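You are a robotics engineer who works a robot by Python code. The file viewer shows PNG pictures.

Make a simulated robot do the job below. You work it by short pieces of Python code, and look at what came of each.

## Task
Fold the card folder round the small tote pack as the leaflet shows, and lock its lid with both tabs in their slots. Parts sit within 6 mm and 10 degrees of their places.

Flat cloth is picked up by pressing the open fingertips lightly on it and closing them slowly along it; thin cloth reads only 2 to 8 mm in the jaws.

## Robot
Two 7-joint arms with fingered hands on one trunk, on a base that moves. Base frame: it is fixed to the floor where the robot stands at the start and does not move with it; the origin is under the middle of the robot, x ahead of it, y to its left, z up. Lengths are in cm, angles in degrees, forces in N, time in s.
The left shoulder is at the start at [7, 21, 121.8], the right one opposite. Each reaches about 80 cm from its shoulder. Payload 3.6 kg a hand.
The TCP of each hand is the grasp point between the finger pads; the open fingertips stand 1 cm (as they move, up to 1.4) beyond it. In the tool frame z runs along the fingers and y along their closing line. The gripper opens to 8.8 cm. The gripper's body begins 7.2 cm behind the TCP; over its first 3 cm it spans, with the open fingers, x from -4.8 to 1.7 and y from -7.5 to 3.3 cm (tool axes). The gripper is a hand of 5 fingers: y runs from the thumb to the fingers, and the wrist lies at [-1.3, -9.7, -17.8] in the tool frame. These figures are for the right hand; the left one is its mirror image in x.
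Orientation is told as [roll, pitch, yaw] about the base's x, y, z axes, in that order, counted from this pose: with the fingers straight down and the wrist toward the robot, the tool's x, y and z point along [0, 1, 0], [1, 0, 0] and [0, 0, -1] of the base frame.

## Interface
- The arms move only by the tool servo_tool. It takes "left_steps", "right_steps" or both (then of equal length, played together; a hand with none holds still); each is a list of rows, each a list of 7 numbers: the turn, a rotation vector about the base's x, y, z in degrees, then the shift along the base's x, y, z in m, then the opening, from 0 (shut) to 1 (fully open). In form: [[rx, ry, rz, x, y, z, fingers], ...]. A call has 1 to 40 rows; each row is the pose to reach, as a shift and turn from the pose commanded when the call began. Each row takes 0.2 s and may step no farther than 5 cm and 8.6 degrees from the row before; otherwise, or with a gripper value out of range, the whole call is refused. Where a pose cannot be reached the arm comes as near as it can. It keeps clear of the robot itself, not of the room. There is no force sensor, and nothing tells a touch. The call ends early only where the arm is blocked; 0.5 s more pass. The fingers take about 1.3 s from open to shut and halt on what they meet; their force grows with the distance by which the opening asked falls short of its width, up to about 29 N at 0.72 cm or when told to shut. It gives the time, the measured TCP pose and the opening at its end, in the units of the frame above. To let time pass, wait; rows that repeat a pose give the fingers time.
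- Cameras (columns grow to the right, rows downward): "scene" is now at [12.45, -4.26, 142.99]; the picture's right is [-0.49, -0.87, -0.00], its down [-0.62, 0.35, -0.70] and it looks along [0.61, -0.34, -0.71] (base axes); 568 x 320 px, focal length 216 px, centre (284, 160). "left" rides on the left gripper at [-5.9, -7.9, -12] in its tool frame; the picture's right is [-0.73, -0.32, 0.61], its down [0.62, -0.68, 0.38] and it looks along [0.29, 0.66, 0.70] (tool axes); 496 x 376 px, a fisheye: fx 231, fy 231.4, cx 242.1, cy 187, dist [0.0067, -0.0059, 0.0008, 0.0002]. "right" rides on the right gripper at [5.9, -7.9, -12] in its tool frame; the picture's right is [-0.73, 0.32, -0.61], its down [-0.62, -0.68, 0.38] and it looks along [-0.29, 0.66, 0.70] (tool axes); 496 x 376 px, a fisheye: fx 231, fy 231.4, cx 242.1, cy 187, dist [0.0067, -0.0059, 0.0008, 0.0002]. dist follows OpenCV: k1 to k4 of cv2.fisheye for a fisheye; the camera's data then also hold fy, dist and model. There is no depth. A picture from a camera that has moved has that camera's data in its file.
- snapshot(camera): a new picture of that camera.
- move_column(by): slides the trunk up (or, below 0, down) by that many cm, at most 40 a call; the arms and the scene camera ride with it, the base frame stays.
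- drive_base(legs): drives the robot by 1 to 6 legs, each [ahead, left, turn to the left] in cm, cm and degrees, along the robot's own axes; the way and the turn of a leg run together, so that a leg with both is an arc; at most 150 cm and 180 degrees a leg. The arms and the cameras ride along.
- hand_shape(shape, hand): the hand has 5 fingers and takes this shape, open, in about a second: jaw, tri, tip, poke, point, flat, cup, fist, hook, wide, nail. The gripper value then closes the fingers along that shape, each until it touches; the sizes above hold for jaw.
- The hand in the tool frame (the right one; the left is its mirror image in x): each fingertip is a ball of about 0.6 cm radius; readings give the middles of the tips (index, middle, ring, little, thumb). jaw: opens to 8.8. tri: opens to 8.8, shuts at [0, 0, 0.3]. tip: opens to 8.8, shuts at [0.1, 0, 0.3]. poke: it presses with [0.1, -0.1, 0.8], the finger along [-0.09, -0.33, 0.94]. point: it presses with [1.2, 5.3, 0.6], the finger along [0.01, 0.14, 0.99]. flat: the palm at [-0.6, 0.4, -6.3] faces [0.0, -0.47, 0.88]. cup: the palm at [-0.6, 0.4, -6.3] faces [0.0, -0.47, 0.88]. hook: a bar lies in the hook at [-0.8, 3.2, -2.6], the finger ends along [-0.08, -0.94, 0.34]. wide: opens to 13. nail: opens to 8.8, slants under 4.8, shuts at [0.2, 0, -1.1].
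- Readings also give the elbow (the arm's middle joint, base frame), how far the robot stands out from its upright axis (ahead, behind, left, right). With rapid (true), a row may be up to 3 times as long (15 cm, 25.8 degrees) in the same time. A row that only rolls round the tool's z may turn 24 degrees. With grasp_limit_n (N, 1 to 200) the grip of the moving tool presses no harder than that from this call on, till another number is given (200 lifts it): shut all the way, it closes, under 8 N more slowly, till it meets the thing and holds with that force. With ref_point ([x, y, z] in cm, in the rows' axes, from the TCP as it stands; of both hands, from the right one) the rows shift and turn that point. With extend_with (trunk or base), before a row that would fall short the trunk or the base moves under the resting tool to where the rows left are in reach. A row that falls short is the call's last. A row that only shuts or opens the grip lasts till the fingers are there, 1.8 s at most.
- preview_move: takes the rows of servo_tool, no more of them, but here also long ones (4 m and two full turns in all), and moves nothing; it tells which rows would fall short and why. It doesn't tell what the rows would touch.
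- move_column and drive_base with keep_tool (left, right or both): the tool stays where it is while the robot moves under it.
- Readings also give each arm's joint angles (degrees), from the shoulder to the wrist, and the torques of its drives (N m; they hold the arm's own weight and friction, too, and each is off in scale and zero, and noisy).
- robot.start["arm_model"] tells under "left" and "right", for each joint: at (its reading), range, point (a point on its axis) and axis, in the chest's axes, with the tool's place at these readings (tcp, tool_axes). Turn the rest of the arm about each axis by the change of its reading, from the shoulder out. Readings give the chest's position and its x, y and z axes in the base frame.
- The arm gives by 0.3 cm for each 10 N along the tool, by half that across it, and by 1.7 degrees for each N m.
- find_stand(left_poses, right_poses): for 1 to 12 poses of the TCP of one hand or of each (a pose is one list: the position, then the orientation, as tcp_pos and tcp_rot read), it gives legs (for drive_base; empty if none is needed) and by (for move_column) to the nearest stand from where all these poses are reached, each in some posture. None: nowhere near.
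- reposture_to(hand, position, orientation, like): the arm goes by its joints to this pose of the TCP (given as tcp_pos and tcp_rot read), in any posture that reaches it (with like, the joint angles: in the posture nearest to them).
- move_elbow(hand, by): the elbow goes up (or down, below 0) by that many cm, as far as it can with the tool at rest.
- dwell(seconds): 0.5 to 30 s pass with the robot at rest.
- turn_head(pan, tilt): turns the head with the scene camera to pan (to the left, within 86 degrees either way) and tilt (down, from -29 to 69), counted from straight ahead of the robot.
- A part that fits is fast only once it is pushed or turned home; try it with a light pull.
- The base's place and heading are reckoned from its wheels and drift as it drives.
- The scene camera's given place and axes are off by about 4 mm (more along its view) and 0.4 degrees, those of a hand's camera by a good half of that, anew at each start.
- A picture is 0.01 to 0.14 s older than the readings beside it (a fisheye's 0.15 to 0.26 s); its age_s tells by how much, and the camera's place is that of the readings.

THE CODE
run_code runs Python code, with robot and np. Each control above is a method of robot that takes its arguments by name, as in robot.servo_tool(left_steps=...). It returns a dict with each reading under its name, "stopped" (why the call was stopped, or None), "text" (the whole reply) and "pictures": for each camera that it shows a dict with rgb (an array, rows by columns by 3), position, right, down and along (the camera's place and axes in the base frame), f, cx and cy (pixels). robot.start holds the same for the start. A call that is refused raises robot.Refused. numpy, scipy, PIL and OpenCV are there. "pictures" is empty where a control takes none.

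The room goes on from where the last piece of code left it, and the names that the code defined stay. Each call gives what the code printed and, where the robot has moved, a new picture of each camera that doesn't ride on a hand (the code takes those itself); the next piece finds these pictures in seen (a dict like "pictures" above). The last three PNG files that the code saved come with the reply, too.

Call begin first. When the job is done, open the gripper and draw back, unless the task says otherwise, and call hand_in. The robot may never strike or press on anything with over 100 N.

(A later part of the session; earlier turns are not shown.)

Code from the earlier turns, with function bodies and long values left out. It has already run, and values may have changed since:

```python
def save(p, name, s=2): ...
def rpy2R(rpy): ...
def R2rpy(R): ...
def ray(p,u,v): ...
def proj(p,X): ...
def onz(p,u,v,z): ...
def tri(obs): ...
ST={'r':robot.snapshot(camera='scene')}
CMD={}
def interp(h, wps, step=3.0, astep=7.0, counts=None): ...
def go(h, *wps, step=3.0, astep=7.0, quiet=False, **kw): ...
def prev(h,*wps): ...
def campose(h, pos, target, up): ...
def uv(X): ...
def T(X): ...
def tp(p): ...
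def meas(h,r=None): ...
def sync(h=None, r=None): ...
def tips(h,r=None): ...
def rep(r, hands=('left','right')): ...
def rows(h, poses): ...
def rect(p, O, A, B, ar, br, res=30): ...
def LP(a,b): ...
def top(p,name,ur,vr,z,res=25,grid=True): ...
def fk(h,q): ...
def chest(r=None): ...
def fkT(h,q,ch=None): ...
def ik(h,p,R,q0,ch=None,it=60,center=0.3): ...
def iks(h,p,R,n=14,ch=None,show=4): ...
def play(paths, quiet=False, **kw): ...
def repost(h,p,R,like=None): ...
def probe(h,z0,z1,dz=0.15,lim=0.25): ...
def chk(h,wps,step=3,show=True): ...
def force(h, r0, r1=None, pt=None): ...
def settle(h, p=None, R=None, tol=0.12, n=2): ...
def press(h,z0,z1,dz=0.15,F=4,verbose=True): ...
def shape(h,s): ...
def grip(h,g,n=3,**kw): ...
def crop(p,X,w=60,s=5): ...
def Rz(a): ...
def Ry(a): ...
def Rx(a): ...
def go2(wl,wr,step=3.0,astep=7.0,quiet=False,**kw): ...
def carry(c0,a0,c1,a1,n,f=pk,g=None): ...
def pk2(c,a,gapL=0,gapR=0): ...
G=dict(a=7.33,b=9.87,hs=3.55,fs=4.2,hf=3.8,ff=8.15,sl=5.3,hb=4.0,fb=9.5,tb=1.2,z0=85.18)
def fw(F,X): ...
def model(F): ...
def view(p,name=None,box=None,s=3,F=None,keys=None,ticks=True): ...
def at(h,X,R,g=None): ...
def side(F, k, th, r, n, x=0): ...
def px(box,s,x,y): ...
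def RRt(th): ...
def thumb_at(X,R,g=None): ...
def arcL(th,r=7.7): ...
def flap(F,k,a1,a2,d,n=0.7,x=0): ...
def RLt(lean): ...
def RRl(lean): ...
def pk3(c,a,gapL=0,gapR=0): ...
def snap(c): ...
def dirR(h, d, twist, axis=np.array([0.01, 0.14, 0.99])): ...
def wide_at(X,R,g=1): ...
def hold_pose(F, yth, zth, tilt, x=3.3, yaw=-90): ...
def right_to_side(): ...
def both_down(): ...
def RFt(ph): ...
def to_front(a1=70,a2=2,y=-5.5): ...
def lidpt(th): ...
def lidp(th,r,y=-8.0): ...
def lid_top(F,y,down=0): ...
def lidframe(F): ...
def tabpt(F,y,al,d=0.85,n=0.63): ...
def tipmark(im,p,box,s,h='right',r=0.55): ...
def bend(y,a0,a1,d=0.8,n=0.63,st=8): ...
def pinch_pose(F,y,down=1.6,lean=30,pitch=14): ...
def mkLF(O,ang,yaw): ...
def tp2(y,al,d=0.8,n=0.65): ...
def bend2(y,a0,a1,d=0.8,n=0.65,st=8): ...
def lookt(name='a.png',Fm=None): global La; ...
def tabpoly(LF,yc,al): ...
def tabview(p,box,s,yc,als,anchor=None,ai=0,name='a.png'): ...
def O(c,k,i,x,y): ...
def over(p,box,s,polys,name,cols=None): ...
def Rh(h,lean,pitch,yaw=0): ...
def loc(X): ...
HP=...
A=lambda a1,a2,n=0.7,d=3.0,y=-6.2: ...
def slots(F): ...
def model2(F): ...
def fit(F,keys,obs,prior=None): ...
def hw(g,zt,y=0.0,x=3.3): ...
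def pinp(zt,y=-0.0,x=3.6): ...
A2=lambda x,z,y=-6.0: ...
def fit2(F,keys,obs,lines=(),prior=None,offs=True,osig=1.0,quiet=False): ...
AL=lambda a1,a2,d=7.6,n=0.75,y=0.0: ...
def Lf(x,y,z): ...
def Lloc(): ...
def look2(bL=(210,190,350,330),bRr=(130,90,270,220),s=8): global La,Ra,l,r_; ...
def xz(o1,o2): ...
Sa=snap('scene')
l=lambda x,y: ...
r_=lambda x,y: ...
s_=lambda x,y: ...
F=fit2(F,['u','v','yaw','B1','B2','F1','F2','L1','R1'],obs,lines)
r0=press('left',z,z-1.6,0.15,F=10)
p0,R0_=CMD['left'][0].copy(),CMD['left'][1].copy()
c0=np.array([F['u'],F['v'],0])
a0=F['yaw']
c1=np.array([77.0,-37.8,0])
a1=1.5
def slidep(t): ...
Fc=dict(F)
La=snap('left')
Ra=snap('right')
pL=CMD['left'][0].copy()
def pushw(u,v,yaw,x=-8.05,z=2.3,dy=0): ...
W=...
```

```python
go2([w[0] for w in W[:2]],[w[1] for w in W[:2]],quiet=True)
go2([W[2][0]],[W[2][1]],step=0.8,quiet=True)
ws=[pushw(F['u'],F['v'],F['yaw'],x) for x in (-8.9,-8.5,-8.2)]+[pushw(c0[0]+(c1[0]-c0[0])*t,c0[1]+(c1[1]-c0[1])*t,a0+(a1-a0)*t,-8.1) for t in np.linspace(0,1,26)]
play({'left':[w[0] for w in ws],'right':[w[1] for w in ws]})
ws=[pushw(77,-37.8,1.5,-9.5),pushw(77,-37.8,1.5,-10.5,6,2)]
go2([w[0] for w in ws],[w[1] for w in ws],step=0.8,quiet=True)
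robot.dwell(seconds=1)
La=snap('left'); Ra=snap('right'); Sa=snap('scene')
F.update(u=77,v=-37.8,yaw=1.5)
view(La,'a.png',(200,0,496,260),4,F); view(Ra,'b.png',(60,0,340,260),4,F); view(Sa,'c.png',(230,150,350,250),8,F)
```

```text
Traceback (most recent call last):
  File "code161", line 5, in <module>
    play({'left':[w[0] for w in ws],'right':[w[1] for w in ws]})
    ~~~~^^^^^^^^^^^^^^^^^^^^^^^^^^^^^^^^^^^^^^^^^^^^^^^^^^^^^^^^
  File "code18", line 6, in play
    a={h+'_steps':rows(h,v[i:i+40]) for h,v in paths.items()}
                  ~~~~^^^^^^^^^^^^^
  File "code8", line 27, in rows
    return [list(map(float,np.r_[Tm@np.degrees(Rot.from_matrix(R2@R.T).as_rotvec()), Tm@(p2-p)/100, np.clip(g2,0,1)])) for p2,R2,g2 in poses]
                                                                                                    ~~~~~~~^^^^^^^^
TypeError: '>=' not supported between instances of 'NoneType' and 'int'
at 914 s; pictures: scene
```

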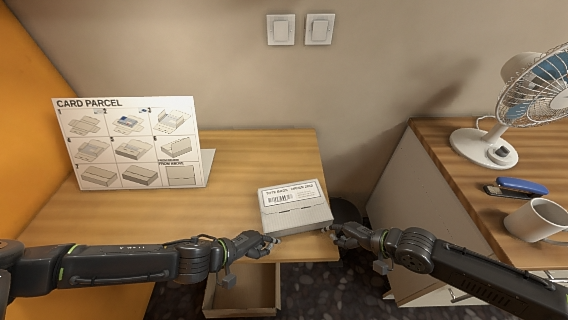

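```python
go2([w[0] for w in ws],[w[1] for w in ws])
ws=[pushw(77,-37.8,1.5,-9.5),pushw(77,-37.8,1.5,-10.5,6,2)]
go2([w[0] for w in ws],[w[1] for w in ws],step=0.8,quiet=True)
robot.dwell(seconds=1)
La=snap('left'); Ra=snap('right'); Sa=snap('scene')
F.update(u=77,v=-37.8,yaw=1.5)
view(La,'a.png',(200,0,496,260),4,F); view(Ra,'b.png',(60,0,340,260),4,F); view(Sa,'c.png',(230,150,350,250),8,F)
```

```text
t=920.6 stopped=None chestz=125.5
  left pos [ 64.94 -27.86  86.33] rpy [-25.9  -7.9 -31.8] gap 8.08 | err [-0.06  0.1  -0.04] 0.3deg | q [65.7, 53.6, -109.7, 110.6, 20.1, -12.5, 78.3] elbow [ 48.   8. 116.]
  right pos [ 64.85 -47.58  86.6 ] rpy [26.2 -6.  26. ] gap 8.09 | err [-0.11  0.08  0.05] 0.2deg | q [21.8, 54.1, -54.8, 112.4, 54.5, -31.4, 27.1] elbow [ 38. -81. 107.]
at 924 s; pictures: scene, a.png, b.png, c.png
```

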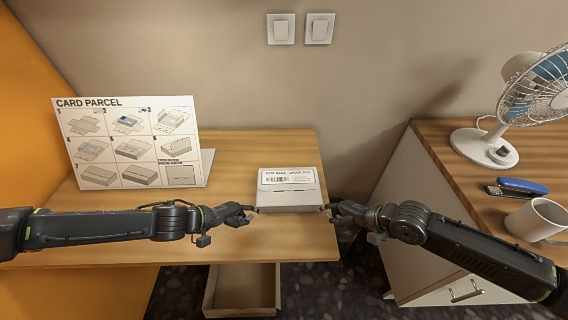

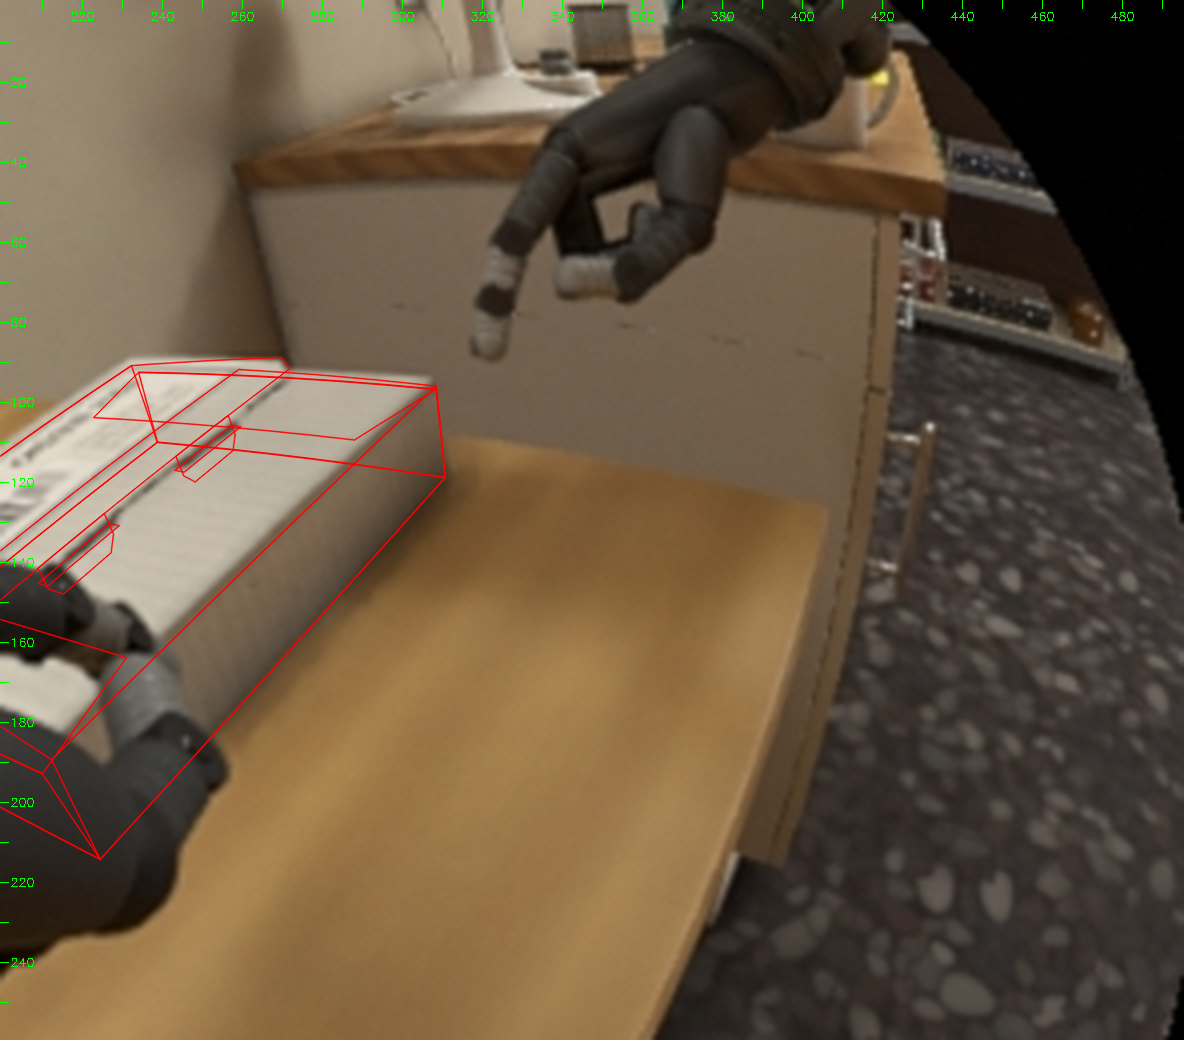

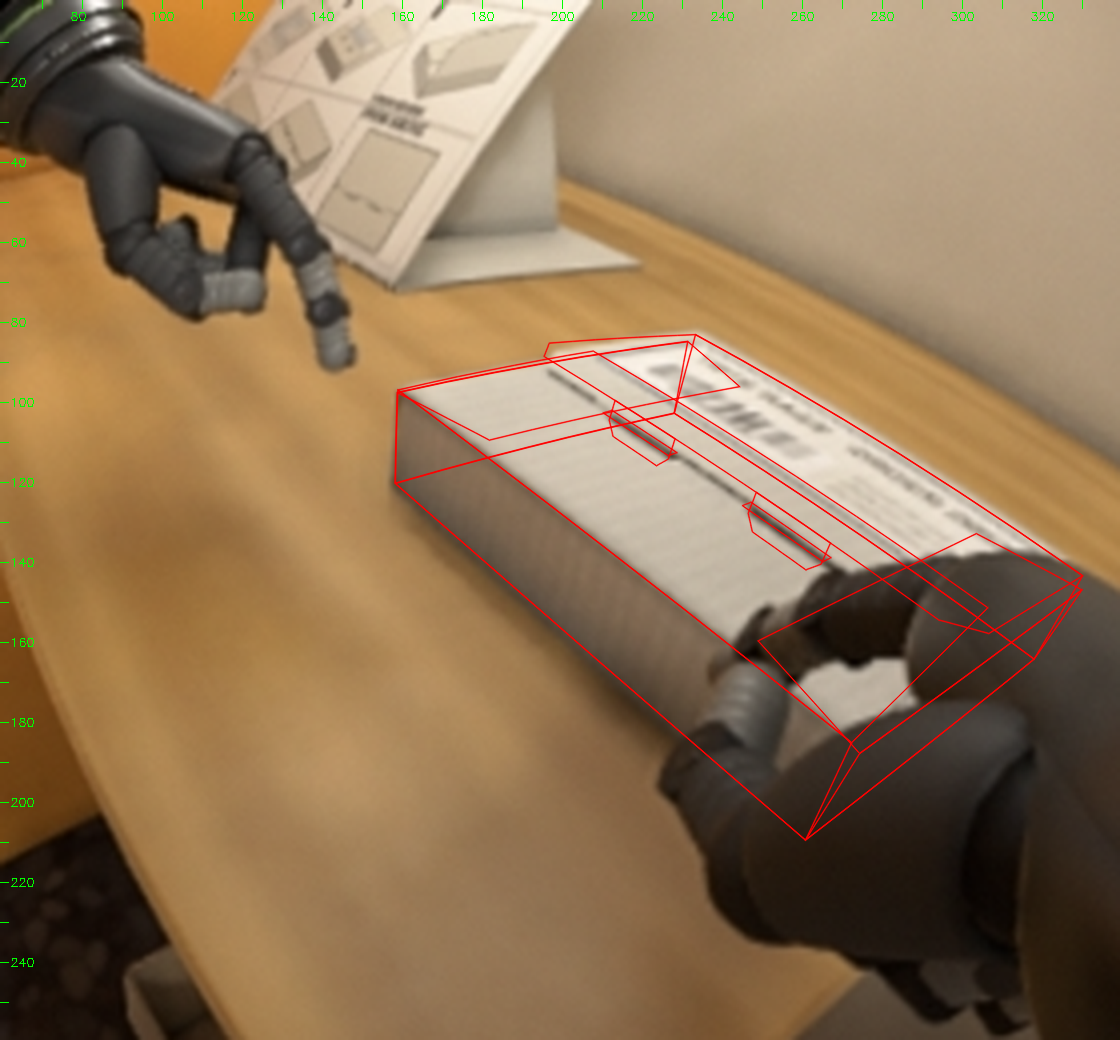

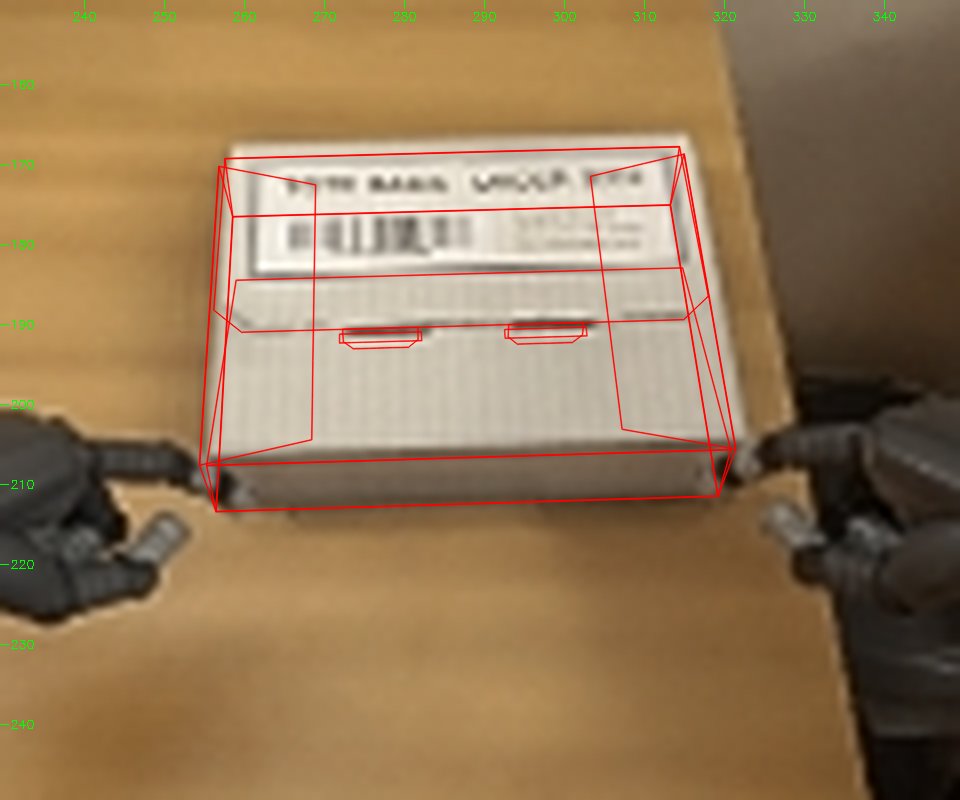

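```python
go2([(CMD['left'][0]+[0,3,4],None,None)],[(CMD['right'][0]+[0,-3,4],None,None)],quiet=True)
shape('left','poke'); shape('right','poke')
RvL=Rz(-45)@Ry(-15)@Rx(-25)@rpy2R([0,0,0]); Rv=Rz(45)@Ry(-15)@Rx(25)@rpy2R([0,0,0])
wl=(fw(F,[2,17,8]),RvL,None); wr=(fw(F,[2,-17,8]),Rv,None)
wlm=(fw(F,[-8,17,9]),RvL,None); wrm=(fw(F,[-8,-17,9]),Rv,None)
print(chk('left',[wlm,wl]),chk('right',[wrm,wr]))
```

```text
2 [ 68.56 -21.02  94.18] [-25. -15. -45.] e 0.00 margin 11 [  98.   57. -136.  105.   10.   17.   91.] elb [ 48.   9. 126.] wr [ 65.  -5. 107.]
   6 [ 78.55 -20.75  93.18] [-25. -15. -45.] e 0.00 margin 38 [  78.   48. -109.   77.  -19.   32.  117.] elb [ 52.   6. 120.] wr [ 75.  -5. 106.]
   2 [ 69.45 -55.    94.18] [ 25. -15.  45.] e 0.00 margin 35 [ 29.  59. -44.  99. 110. -46. -33.] elb [ 40. -82. 111.] wr [ 66. -71. 107.]
   6 [ 79.44 -54.74  93.18] [ 25. -15.  45.] e 0.00 margin 22 [ 42.  41. -43.  70. 107. -59. -41.] elb [ 47. -76. 109.] wr [ 76. -70. 106.]
4.963788941444307 22.27742052932699
at 928 s; pictures: scene
```

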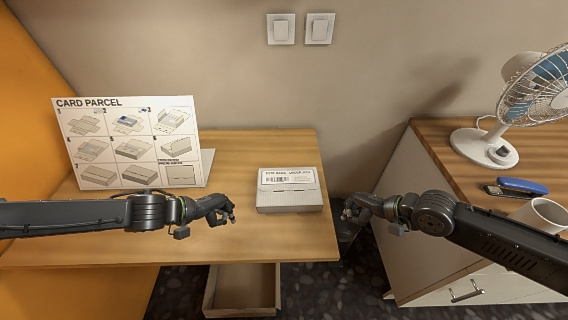

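```python
RvL=Rz(-32)@Ry(-3)@Rx(-28)@rpy2R([0,0,0])
wl=(fw(F,[-2,17,9]),RvL,None); wr=(fw(F,[1,-17,8]),Rv,None)
print(chk('left',[wl]),chk('right',[wrm,wr]))
go('left',wl,quiet=True); go('right',wrm,wr,quiet=True)
robot.dwell(seconds=2)
La=snap('left'); Ra=snap('right'); Sa=snap('scene')
b1=(230,90,430,270); b2=(70,80,270,250); b3=(245,155,335,225)
view(La,'a.png',b1,6); view(Ra,'b.png',b2,6); view(Sa,'c.png',b3,11)
```

```text
2 [ 69.75 -21.73  94.14] [-27.  -5. -32.] e 1.35 margin 0 [ 108.   48. -147.  108.   42.    7.   79.] elb [ 51.   7. 129.] wr [ 66.  -8. 109.]
   3 [ 72.15 -21.29  94.16] [-28.  -4. -32.] e 0.96 margin 0 [ 107.   45. -147.  101.   27.   11.   97.] elb [ 52.   5. 130.] wr [ 68.  -8. 109.]
   4 [ 74.56 -20.86  94.18] [-28.  -3. -32.] e 0.00 margin 2 [ 105.   43. -145.   95.   13.   15.  112.] elb [ 53.   5. 129.] wr [ 71.  -7. 109.]
   2 [ 69.45 -55.    94.18] [ 25. -15.  45.] e 0.00 margin 35 [ 29.  59. -44.  99. 110. -46. -33.] elb [ 40. -82. 111.] wr [ 66. -71. 107.]
   6 [ 78.44 -54.77  93.18] [ 25. -15.  45.] e 0.00 margin 23 [ 41.  42. -43.  73. 107. -58. -40.] elb [ 47. -76. 108.] wr [ 75. -70. 106.]
0.0 23.19870832522068
at 933 s; pictures: scene, a.png, b.png, c.png
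```

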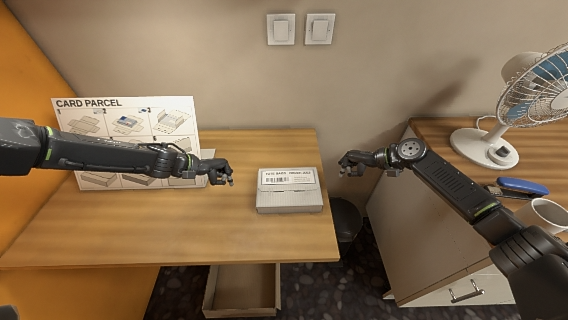

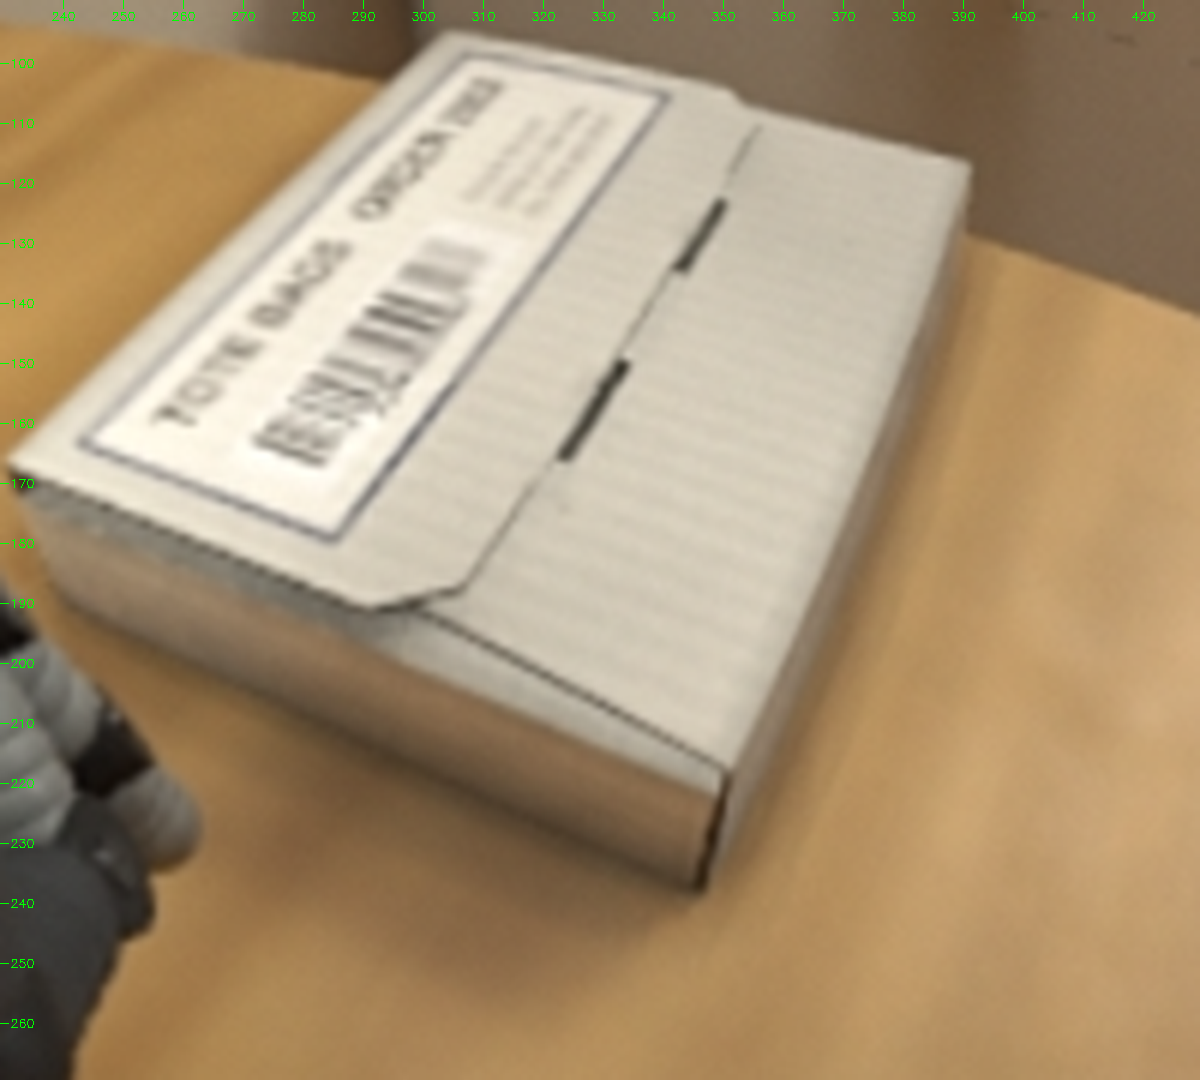

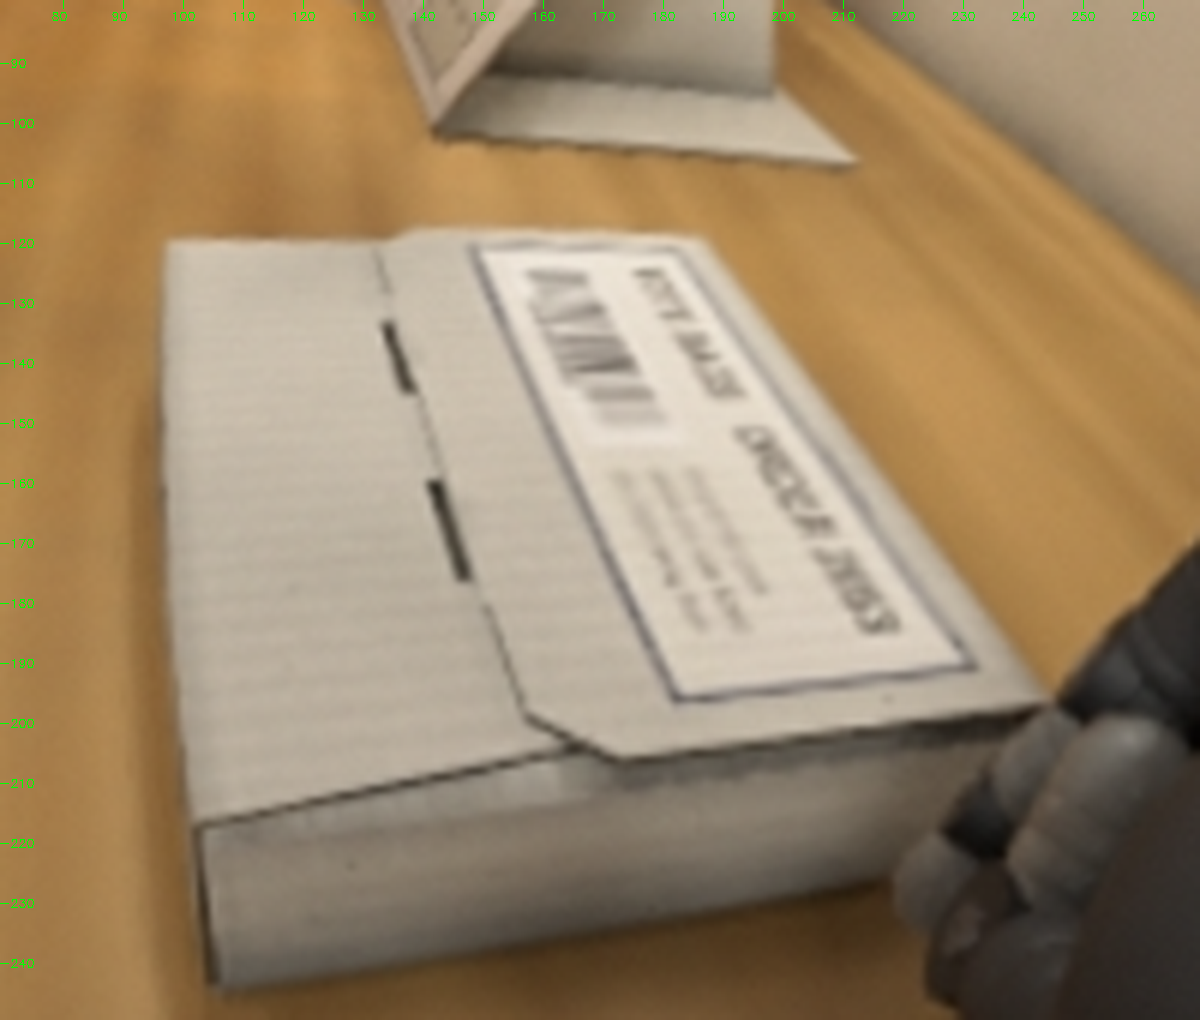

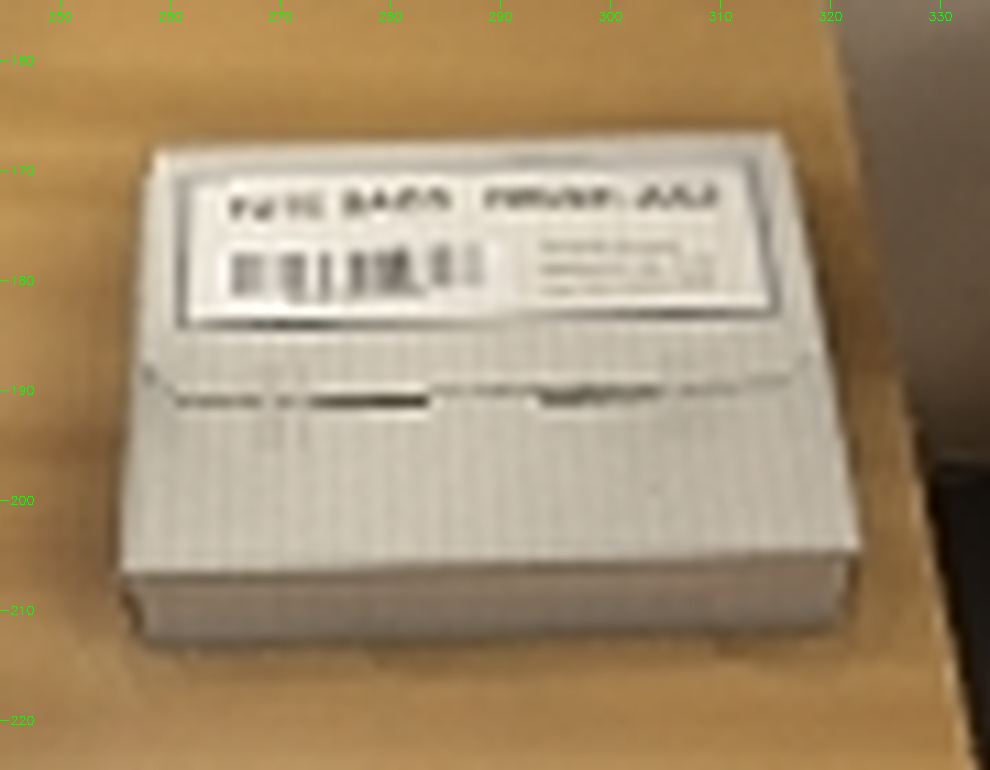

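```python
l=lambda x,y:(La,)+px(b1,6,x,y); r_=lambda x,y:(Ra,)+px(b2,6,x,y); s_=lambda x,y:(Sa,)+px(b3,11,x,y)
obs=[O(l,'Fw',1,730,772),O(l,'Fw',2,972,163),O(l,'Fw',0,704,893),O(l,'Bf',1,370,609),O(l,'Bf',2,462,590),O(l,'Bf',4,730,90),O(l,'Bf',5,447,30),O(l,'Bf',0,6,462),O(l,'Lw',1,717,799),
     O(r_,'Fw',1,165,240),O(r_,'Fw',2,193,826),O(r_,'Fw',3,212,992),O(r_,'Bf',1,412,229),O(r_,'Bf',3,526,714),O(r_,'Bf',4,620,762),O(r_,'Bf',0,705,236),O(r_,'Bf',5,1055,703),O(r_,'Rw',1,209,860),
     O(s_,'Fw',1,122,572),O(s_,'Fw',2,860,548),O(s_,'Fw',0,143,644),O(s_,'Bf',0,157,148),O(s_,'Bf',5,778,130),
     O(r_,'SL',0,382,322),O(r_,'SL',3,401,395),O(r_,'SR',0,427,481),O(r_,'SR',3,457,582),O(l,'SL',0,571,463),O(l,'SL',3,632,362),O(l,'SR',0,687,273),O(l,'SR',3,729,202)]
lines=[O(l,'Lw',(0,3),400,755),O(l,'Lw',(0,3),100,620),O(l,'Lw',(1,2),100,531),O(l,'Lw',(1,2),500,700),O(r_,'Rw',(0,3),600,930),O(r_,'Rw',(0,3),880,885),O(r_,'Rw',(1,2),600,800),O(r_,'Rw',(1,2),950,746),O(l,'Ff',(0,1),430,615),O(r_,'Ff',(2,3),570,747)]
F=fit2(F,['u','v','yaw','B1','B2','F1','F2','L1','R1'],obs,lines)
M=model2(F); print('lid edge',loc(M['TR'][0]),'slot',loc(M['SRe'][0]))
for n,o in {'lid chamL':[l(370,609),r_(412,229)],'lid chamR':[l(730,90),r_(620,762)],'FwL':[l(730,772),r_(165,240)],'FwR':[l(972,163),r_(193,826)],'BL':[l(6,462),r_(705,236)],'BR':[l(447,30),r_(1055,703)]}.items():
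    X,e=tri(o); print(n,np.round(loc(X),2))
view(La,'a.png',b1,6,F,keys=['base','Lw','Rw','Fw','Bf']); view(Ra,'b.png',b2,6,F,keys=['base','Lw','Rw','Fw','Bf'])
La1,Ra1=La,Ra
```

```text
{'u': 76.94, 'v': -38.21, 'yaw': 1.21, 'B1': 85.96, 'B2': 93.43, 'F1': 90.27, 'F2': 88.91, 'L1': 84.73, 'R1': 85.09} off [-1.3 -0.4 -1.1 -0.2 -0.2 -1. ] res [ 0.2  0.  -0.2  0.  -1.3 -0.2  0.3  0.3  0.3 -0.4  0.3 -0.3  0.3  0.2 -0.1  0.4  0.8 -0.2  0.   0.1  0.6 -0.1  1.1 -0.7  0.1  0.   0.8  0.6  0.2 -0.2 -0.4
  0.9  0.   0.8 -1.6 -1.   0.8  0.  -0.8  0.5 -0.  -0.2 -0.   0.2  0.2  0.5 -0.2  0.3  0.  -0.1 -0.  -0.2  0.4 -0.   0.1 -0.1  0.4  0.   0.1  0.3  0.3 -0.
 -0.3  0.2 -0.3 -0.3 -0.4 -1.4  0.4  1.1  0.4 -0.3 -1.3 -0.4 -1.1 -0.2 -0.2 -1. ]
lid edge [-1.89 -1.79  4.09] slot [-2.01 -1.65  3.88]
lid chamL [-0.76  9.96  4.14]
lid chamR [-0.66 -9.74  4.03]
FwL [-7.33  9.92  3.83]
FwR [-7.29 -9.85  3.82]
BL [ 7.55 10.    4.19]
BR [ 7.71 -9.67  4.05]
at 933 s; pictures: a.png, b.png
```

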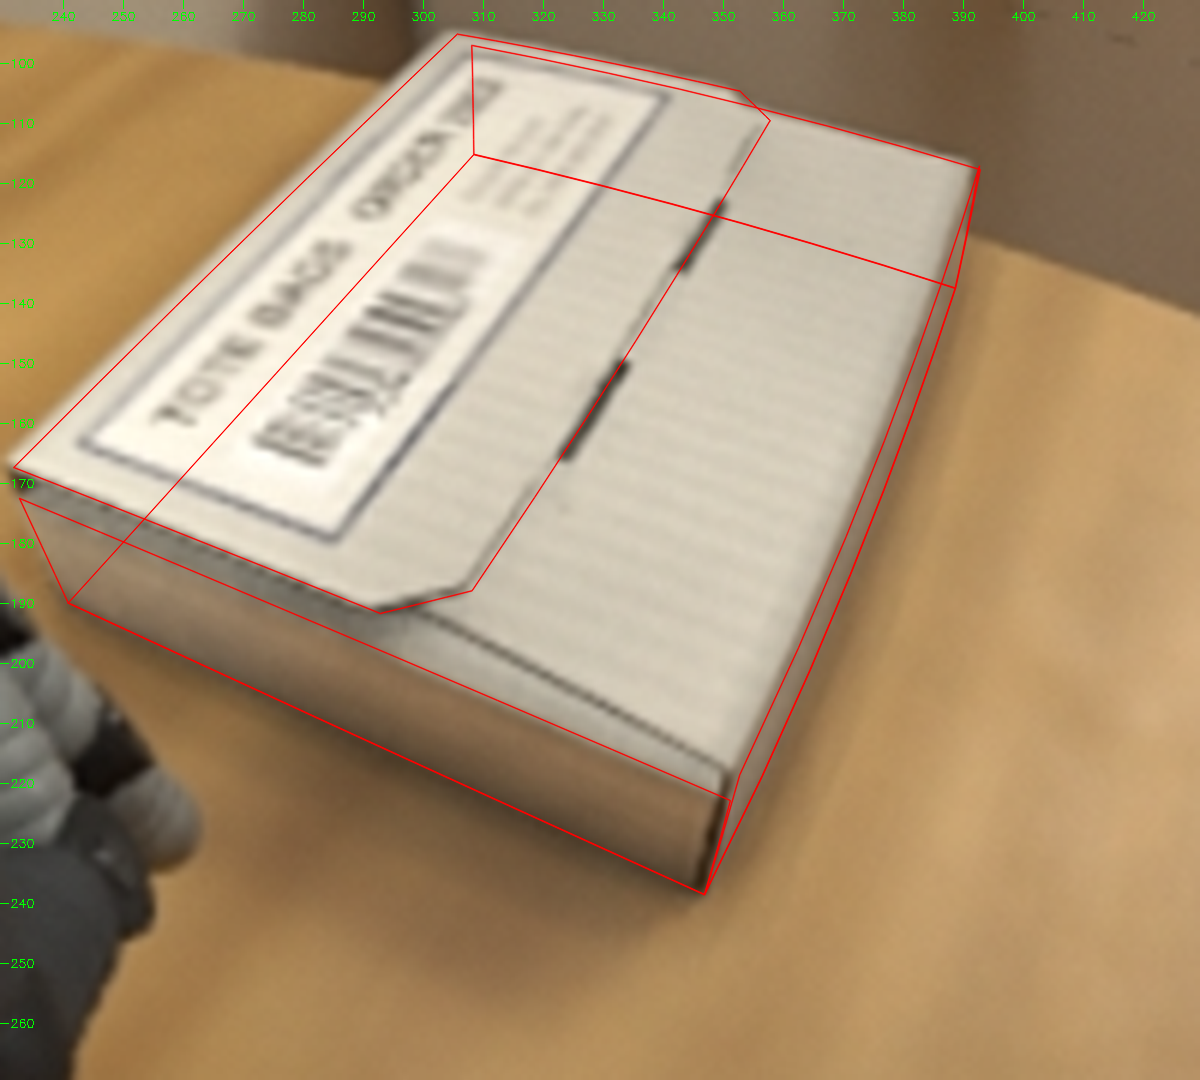

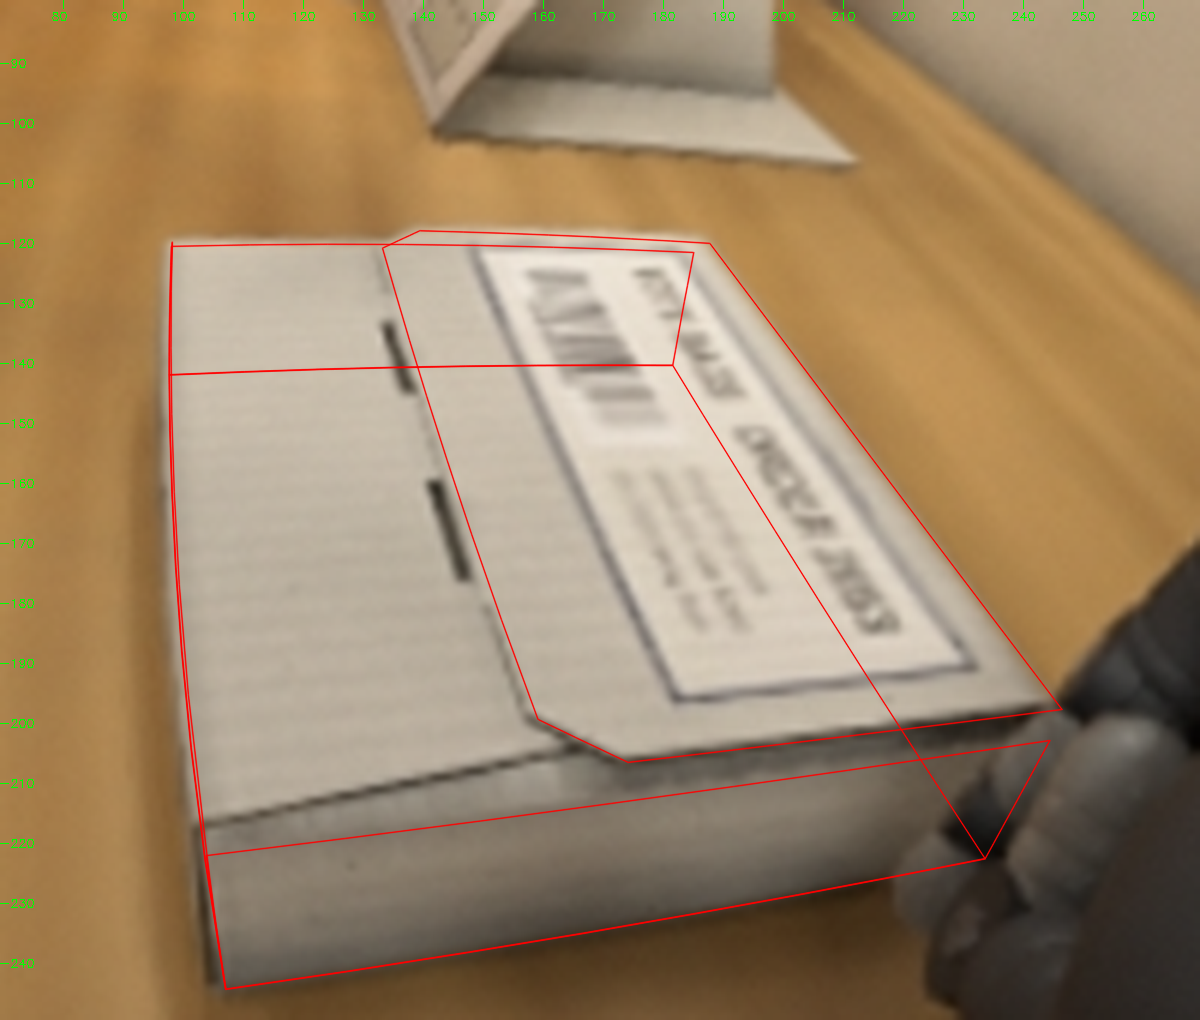

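```python
r=robot.move_elbow(hand='left',by=-10); ST['r']=r; sync('left'); rep(r,['left'])
RLs=Rh('left',26,0,-12); RRs=Rh('right',26,0,12)
def sq(y,z=2.8,x=0): return at('left',fw(F,[x,y,z]),RLs), at('right',fw(F,[x,-y,z]),RRs)
Wq=[sq(14,7,-1),sq(12,2.8),sq(10.4)]
for i,h in enumerate(('left','right')): print(h,chk(h,[w[i] for w in Wq]))
print(prev('left',*[w[0] for w in Wq])['text'][:22]); print(prev('right',*[w[1] for w in Wq])['text'][:22])
```

```text
t=935.1 stopped=None chestz=125.3
  left pos [ 74.48 -20.75  94.26] rpy [-27.9  -2.8 -31.8] gap 0.01 | err [0. 0. 0.] 0.0deg | q [79.4, 56.2, -105.6, 95.6, -62.6, 25.0, 171.9] elbow [ 48.   9. 121.]
   2 [ 75.69 -24.02  92.29] [-26.   0. -11.] e 0.00 margin 11 [  99.   42. -136.  103.   25.  -14.  115.] elb [ 54.   4. 127.] wr [ 68. -13. 108.]
   4 [ 76.73 -26.    88.09] [-26.   0. -11.] e 0.00 margin 34 [  77.   43. -113.   95.   41.  -20.   84.] elb [ 53.   4. 119.] wr [ 69. -15. 104.]
   5 [ 76.77 -27.6   88.09] [-26.   0. -11.] e 0.00 margin 44 [  70.   43. -103.   95.   44.  -25.   77.] elb [ 53.   4. 116.] wr [ 69. -17. 104.]
left 3.5572867548571026
   4 [ 76.29 -52.45  92.29] [26.  0. 13.] e 0.00 margin 39 [ 43.  52. -58.  98.  67. -42.  33.] elb [ 45. -80. 111.] wr [ 69. -63. 108.]
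   6 [ 77.25 -50.43  88.09] [26.  0. 13.] e 0.00 margin 42 [ 42.  46. -61.  91.  63. -39.  31.] elb [ 46. -77. 109.] wr [ 70. -61. 104.]
   7 [ 77.21 -48.83  88.09] [26.  0. 13.] e 0.00 margin 42 [ 42.  44. -61.  91.  60. -39.  34.] elb [ 46. -76. 108.] wr [ 70. -60. 104.]
right 31.61062000141151
every row is in reach
left fingertips at the last pose, as now bent (base frame): [[60.3, -54.9, 87.9], [61.6, -52.5, 91.3], [62.2, -51.2, 91.2], [62.7, -50.1, 91.3], [60.9, -53.7, 91.4]]
every row is in reach

every row is in reach
right fingertips at the last pose, as now bent (base frame): [[52.8, -74.2, 88.0], [52.1, -76.7, 91.3], [51.5, -78.2, 91.4], [51.3, -79.3, 91.4], [52.3, -75.4, 91.4]]
every row is in reach
at 935 s; pictures: scene
```

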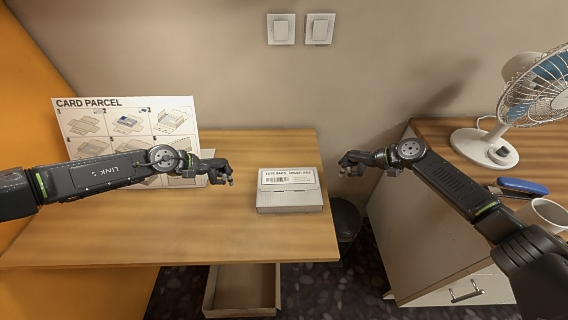

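```python
go('left',Wq[0][0],step=1.5,astep=4); go('right',Wq[0][1],quiet=True)
go2([Wq[1][0]],[Wq[1][1]],step=1.0)
s1=sq(11.0); s2=sq(10.42)
go2([s1[0]],[s1[1]],step=0.4,quiet=True); go2([s2[0]],[s2[1]],step=0.12,quiet=True)
robot.dwell(seconds=0.5)
print(loc(tips('left')[0]),loc(tips('right')[0]))
Sa=snap('scene'); view(Sa,'c.png',b3,11)
go2([s1[0],Wq[1][0]],[s1[1],Wq[1][1]],step=0.3,quiet=True)
go2([Wq[0][0]],[Wq[0][1]],step=1.5,quiet=True)
robot.dwell(seconds=2)
La=snap('left'); Ra=snap('right')
b1=(230,110,450,310); b2=(50,110,270,310)
view(La,'a.png',b1,5); view(Ra,'b.png',b2,5)
```

```text
t=938.0 stopped=None chestz=125.2
  left pos [ 75.8  -24.06  92.16] rpy [-26.   -0.1 -11.2] gap 0.01 | err [ 0.11 -0.04 -0.13] 0.4deg | q [100.0, 41.9, -138.1, 103.1, 20.5, -13.3, 118.9] elbow [ 54.   4. 127.]
t=941.0 stopped=None chestz=125.5
  left pos [ 76.77 -26.22  88.06] rpy [-26.1  -0.2 -11.2] gap 0.01 | err [ 0.04 -0.22 -0.03] 0.5deg | q [88.8, 38.1, -131.1, 95.1, 17.2, -14.2, 118.8] elbow [ 55.   2. 123.]
  right pos [ 77.05 -50.43  88.12] rpy [26.3 -0.1 13.3] gap 0.01 | err [-0.2  -0.01  0.03] 0.3deg | q [42.8, 46.4, -63.2, 91.8, 63.2, -36.8, 33.0] elbow [ 46. -78. 110.]
[ 0.12 10.59  2.76] [ -0.28 -10.6    2.76]
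at 949 s; pictures: scene, c.png, a.png, b.png
```

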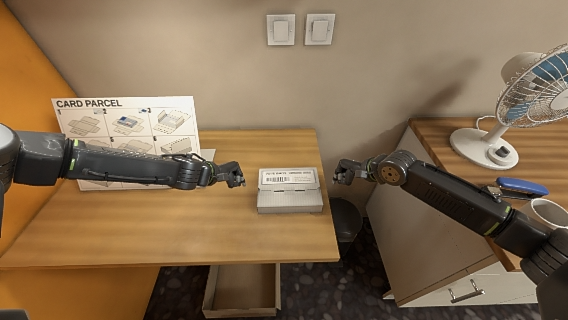

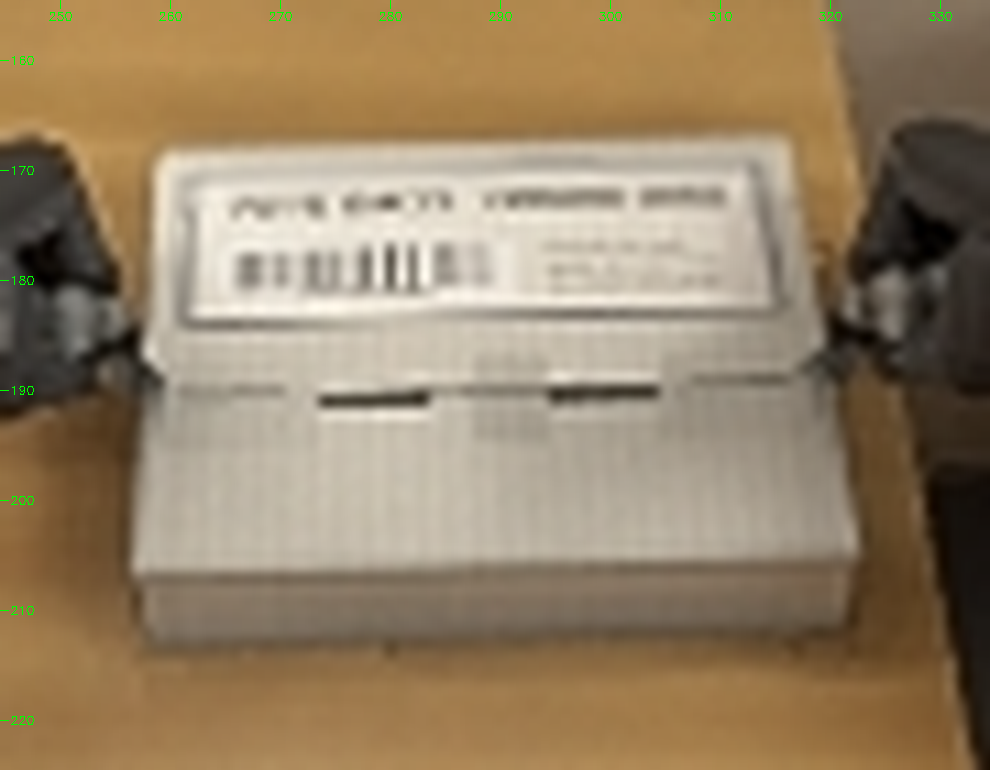

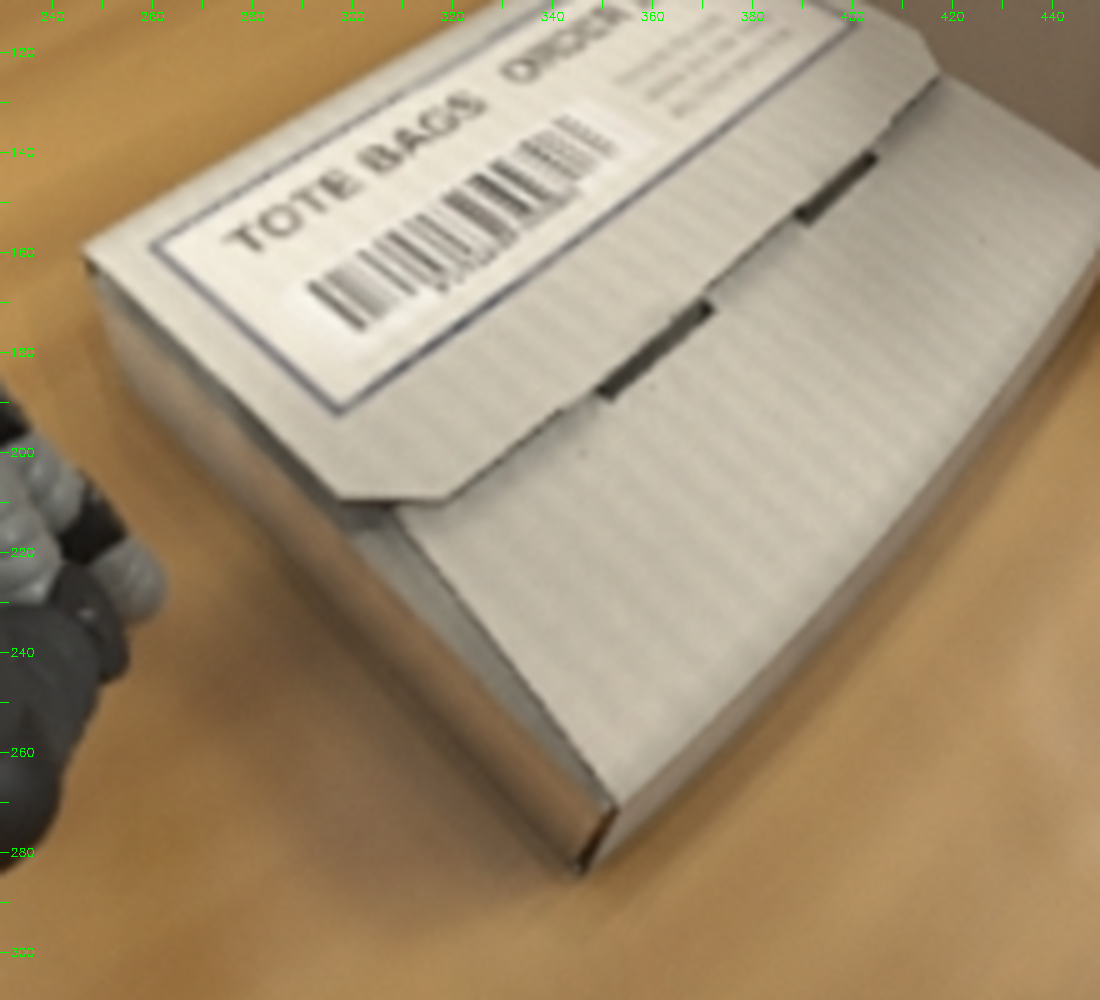

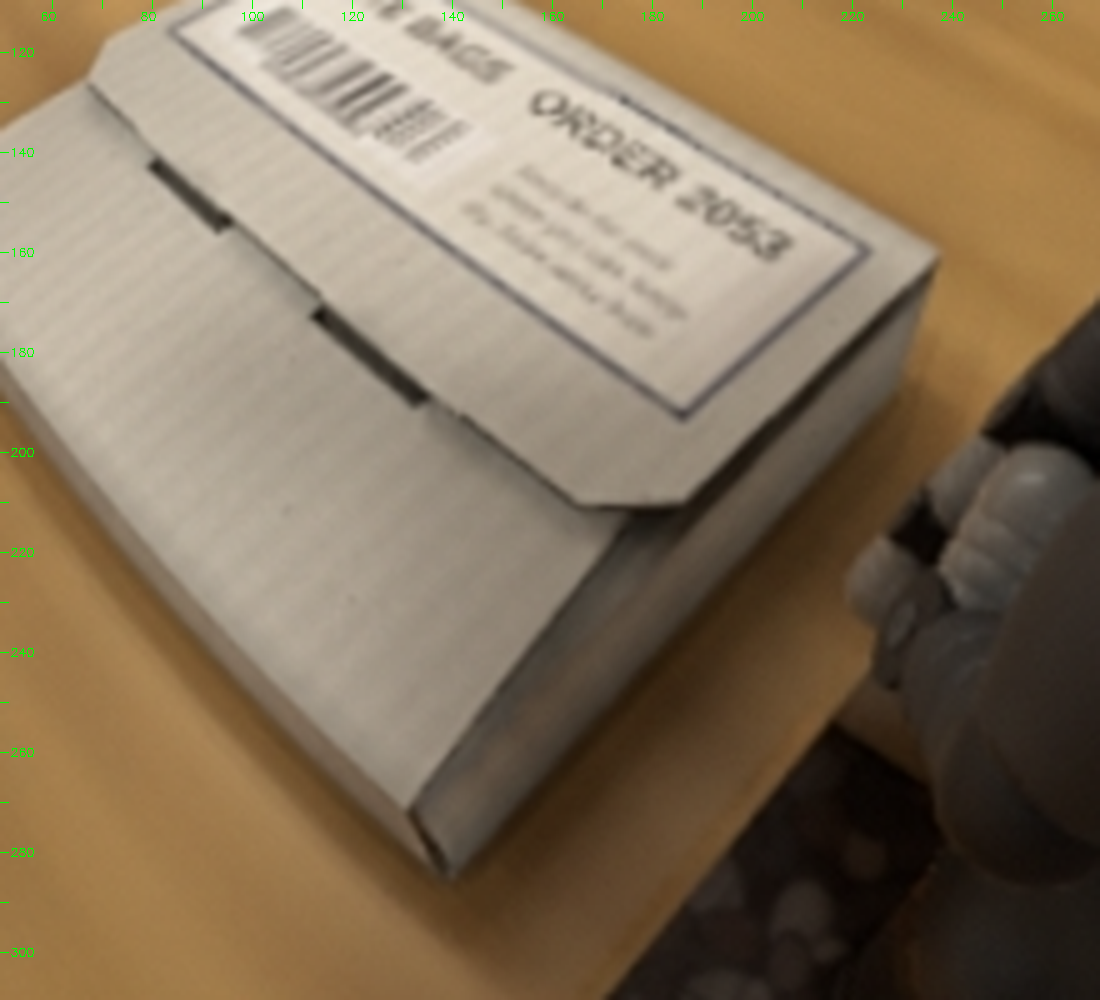

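```python
l=lambda x,y:(La,)+px(b1,5,x,y); r_=lambda x,y:(Ra,)+px(b2,5,x,y)
obs=[O(l,'Fw',1,620,805),O(l,'Fw',0,582,878),O(l,'Bf',1,338,496),O(l,'Bf',2,444,499),O(l,'Bf',3,940,73),O(l,'Bf',4,918,30),O(l,'Bf',0,82,248),
     O(r_,'Fw',2,408,808),O(r_,'Fw',3,446,882),O(r_,'Bf',1,107,38),O(r_,'Bf',2,86,80),O(r_,'Bf',3,580,503),O(r_,'Bf',4,687,501),O(r_,'Bf',5,942,252),
     O(r_,'SL',0,147,167),O(r_,'SL',3,218,236),O(r_,'SR',0,308,318),O(r_,'SR',3,415,409),O(l,'SL',0,608,402),O(l,'SL',3,716,309),O(l,'SR',0,804,228),O(l,'SR',3,880,159)]
lines=[O(l,'Lw',(0,3),400,680),O(l,'Lw',(0,3),150,420),O(l,'Lw',(1,2),350,540),O(l,'Lw',(1,2),560,760),O(r_,'Rw',(0,3),650,655),O(r_,'Rw',(0,3),880,415),O(r_,'Rw',(1,2),680,545),O(r_,'Rw',(1,2),470,762),O(l,'Ff',(0,1),395,510),O(r_,'Ff',(2,3),628,515),O(l,'Fw',(1,2),900,490),O(r_,'Fw',(1,2),150,540)]
F=fit2(F,['u','v','yaw','B1','B2','F1','F2','L1','R1'],obs,lines)
M=model2(F); print('lid edge',loc(M['TR'][0]),'slot',loc(M['SRe'][0]))
for n,o in {'lid topL':[l(444,499),r_(86,80)],'lid topR':[l(940,73),r_(580,503)],'SL out':[l(608,402),r_(147,167)],'SR out':[l(880,159),r_(415,409)]}.items():
    X,e=tri(o); print(n,np.round(loc(X),2))
```

```text
{'u': 77.04, 'v': -38.25, 'yaw': 1.0, 'B1': 82.67, 'B2': 94.28, 'F1': 93.24, 'F2': 83.59, 'L1': 89.74, 'R1': 88.74} off [ 0.3 -1.8 -2.3 -0.6] res [-1.6  0.5 -0.5  0.1 -0.1  0.7 -1.6  0.8  0.2 -1.2  0.5 -0.3 -0.3  0.7  1.1  0.4 -0.1  0.1 -0.6  0.  -0.4 -0.8  1.8  0.7  0.1  0.4  0.1  1.2 -0.4 -0.4  0.1
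 -0.5  0.3 -0.5  0.6 -0.1 -0.1  0.3  0.   0.   0.6 -0.3  0.  -0.4  0.1  2.1  0.2 -0.1  0.  -1.6 -0.4  0.4 -1.3 -1.4  2.5  0.3  0.3 -1.8 -2.3 -0.6]
lid edge [-1.65 -1.79  4.47] slot [-1.82 -1.65  4.09]
lid topL [-1.82  8.58  4.75]
lid topR [-1.79 -8.47  4.69]
SL out [-2.13  4.88  4.32]
SR out [-2.15 -4.78  4.32]
at 949 s; pictures: none, as the robot has not moved
```

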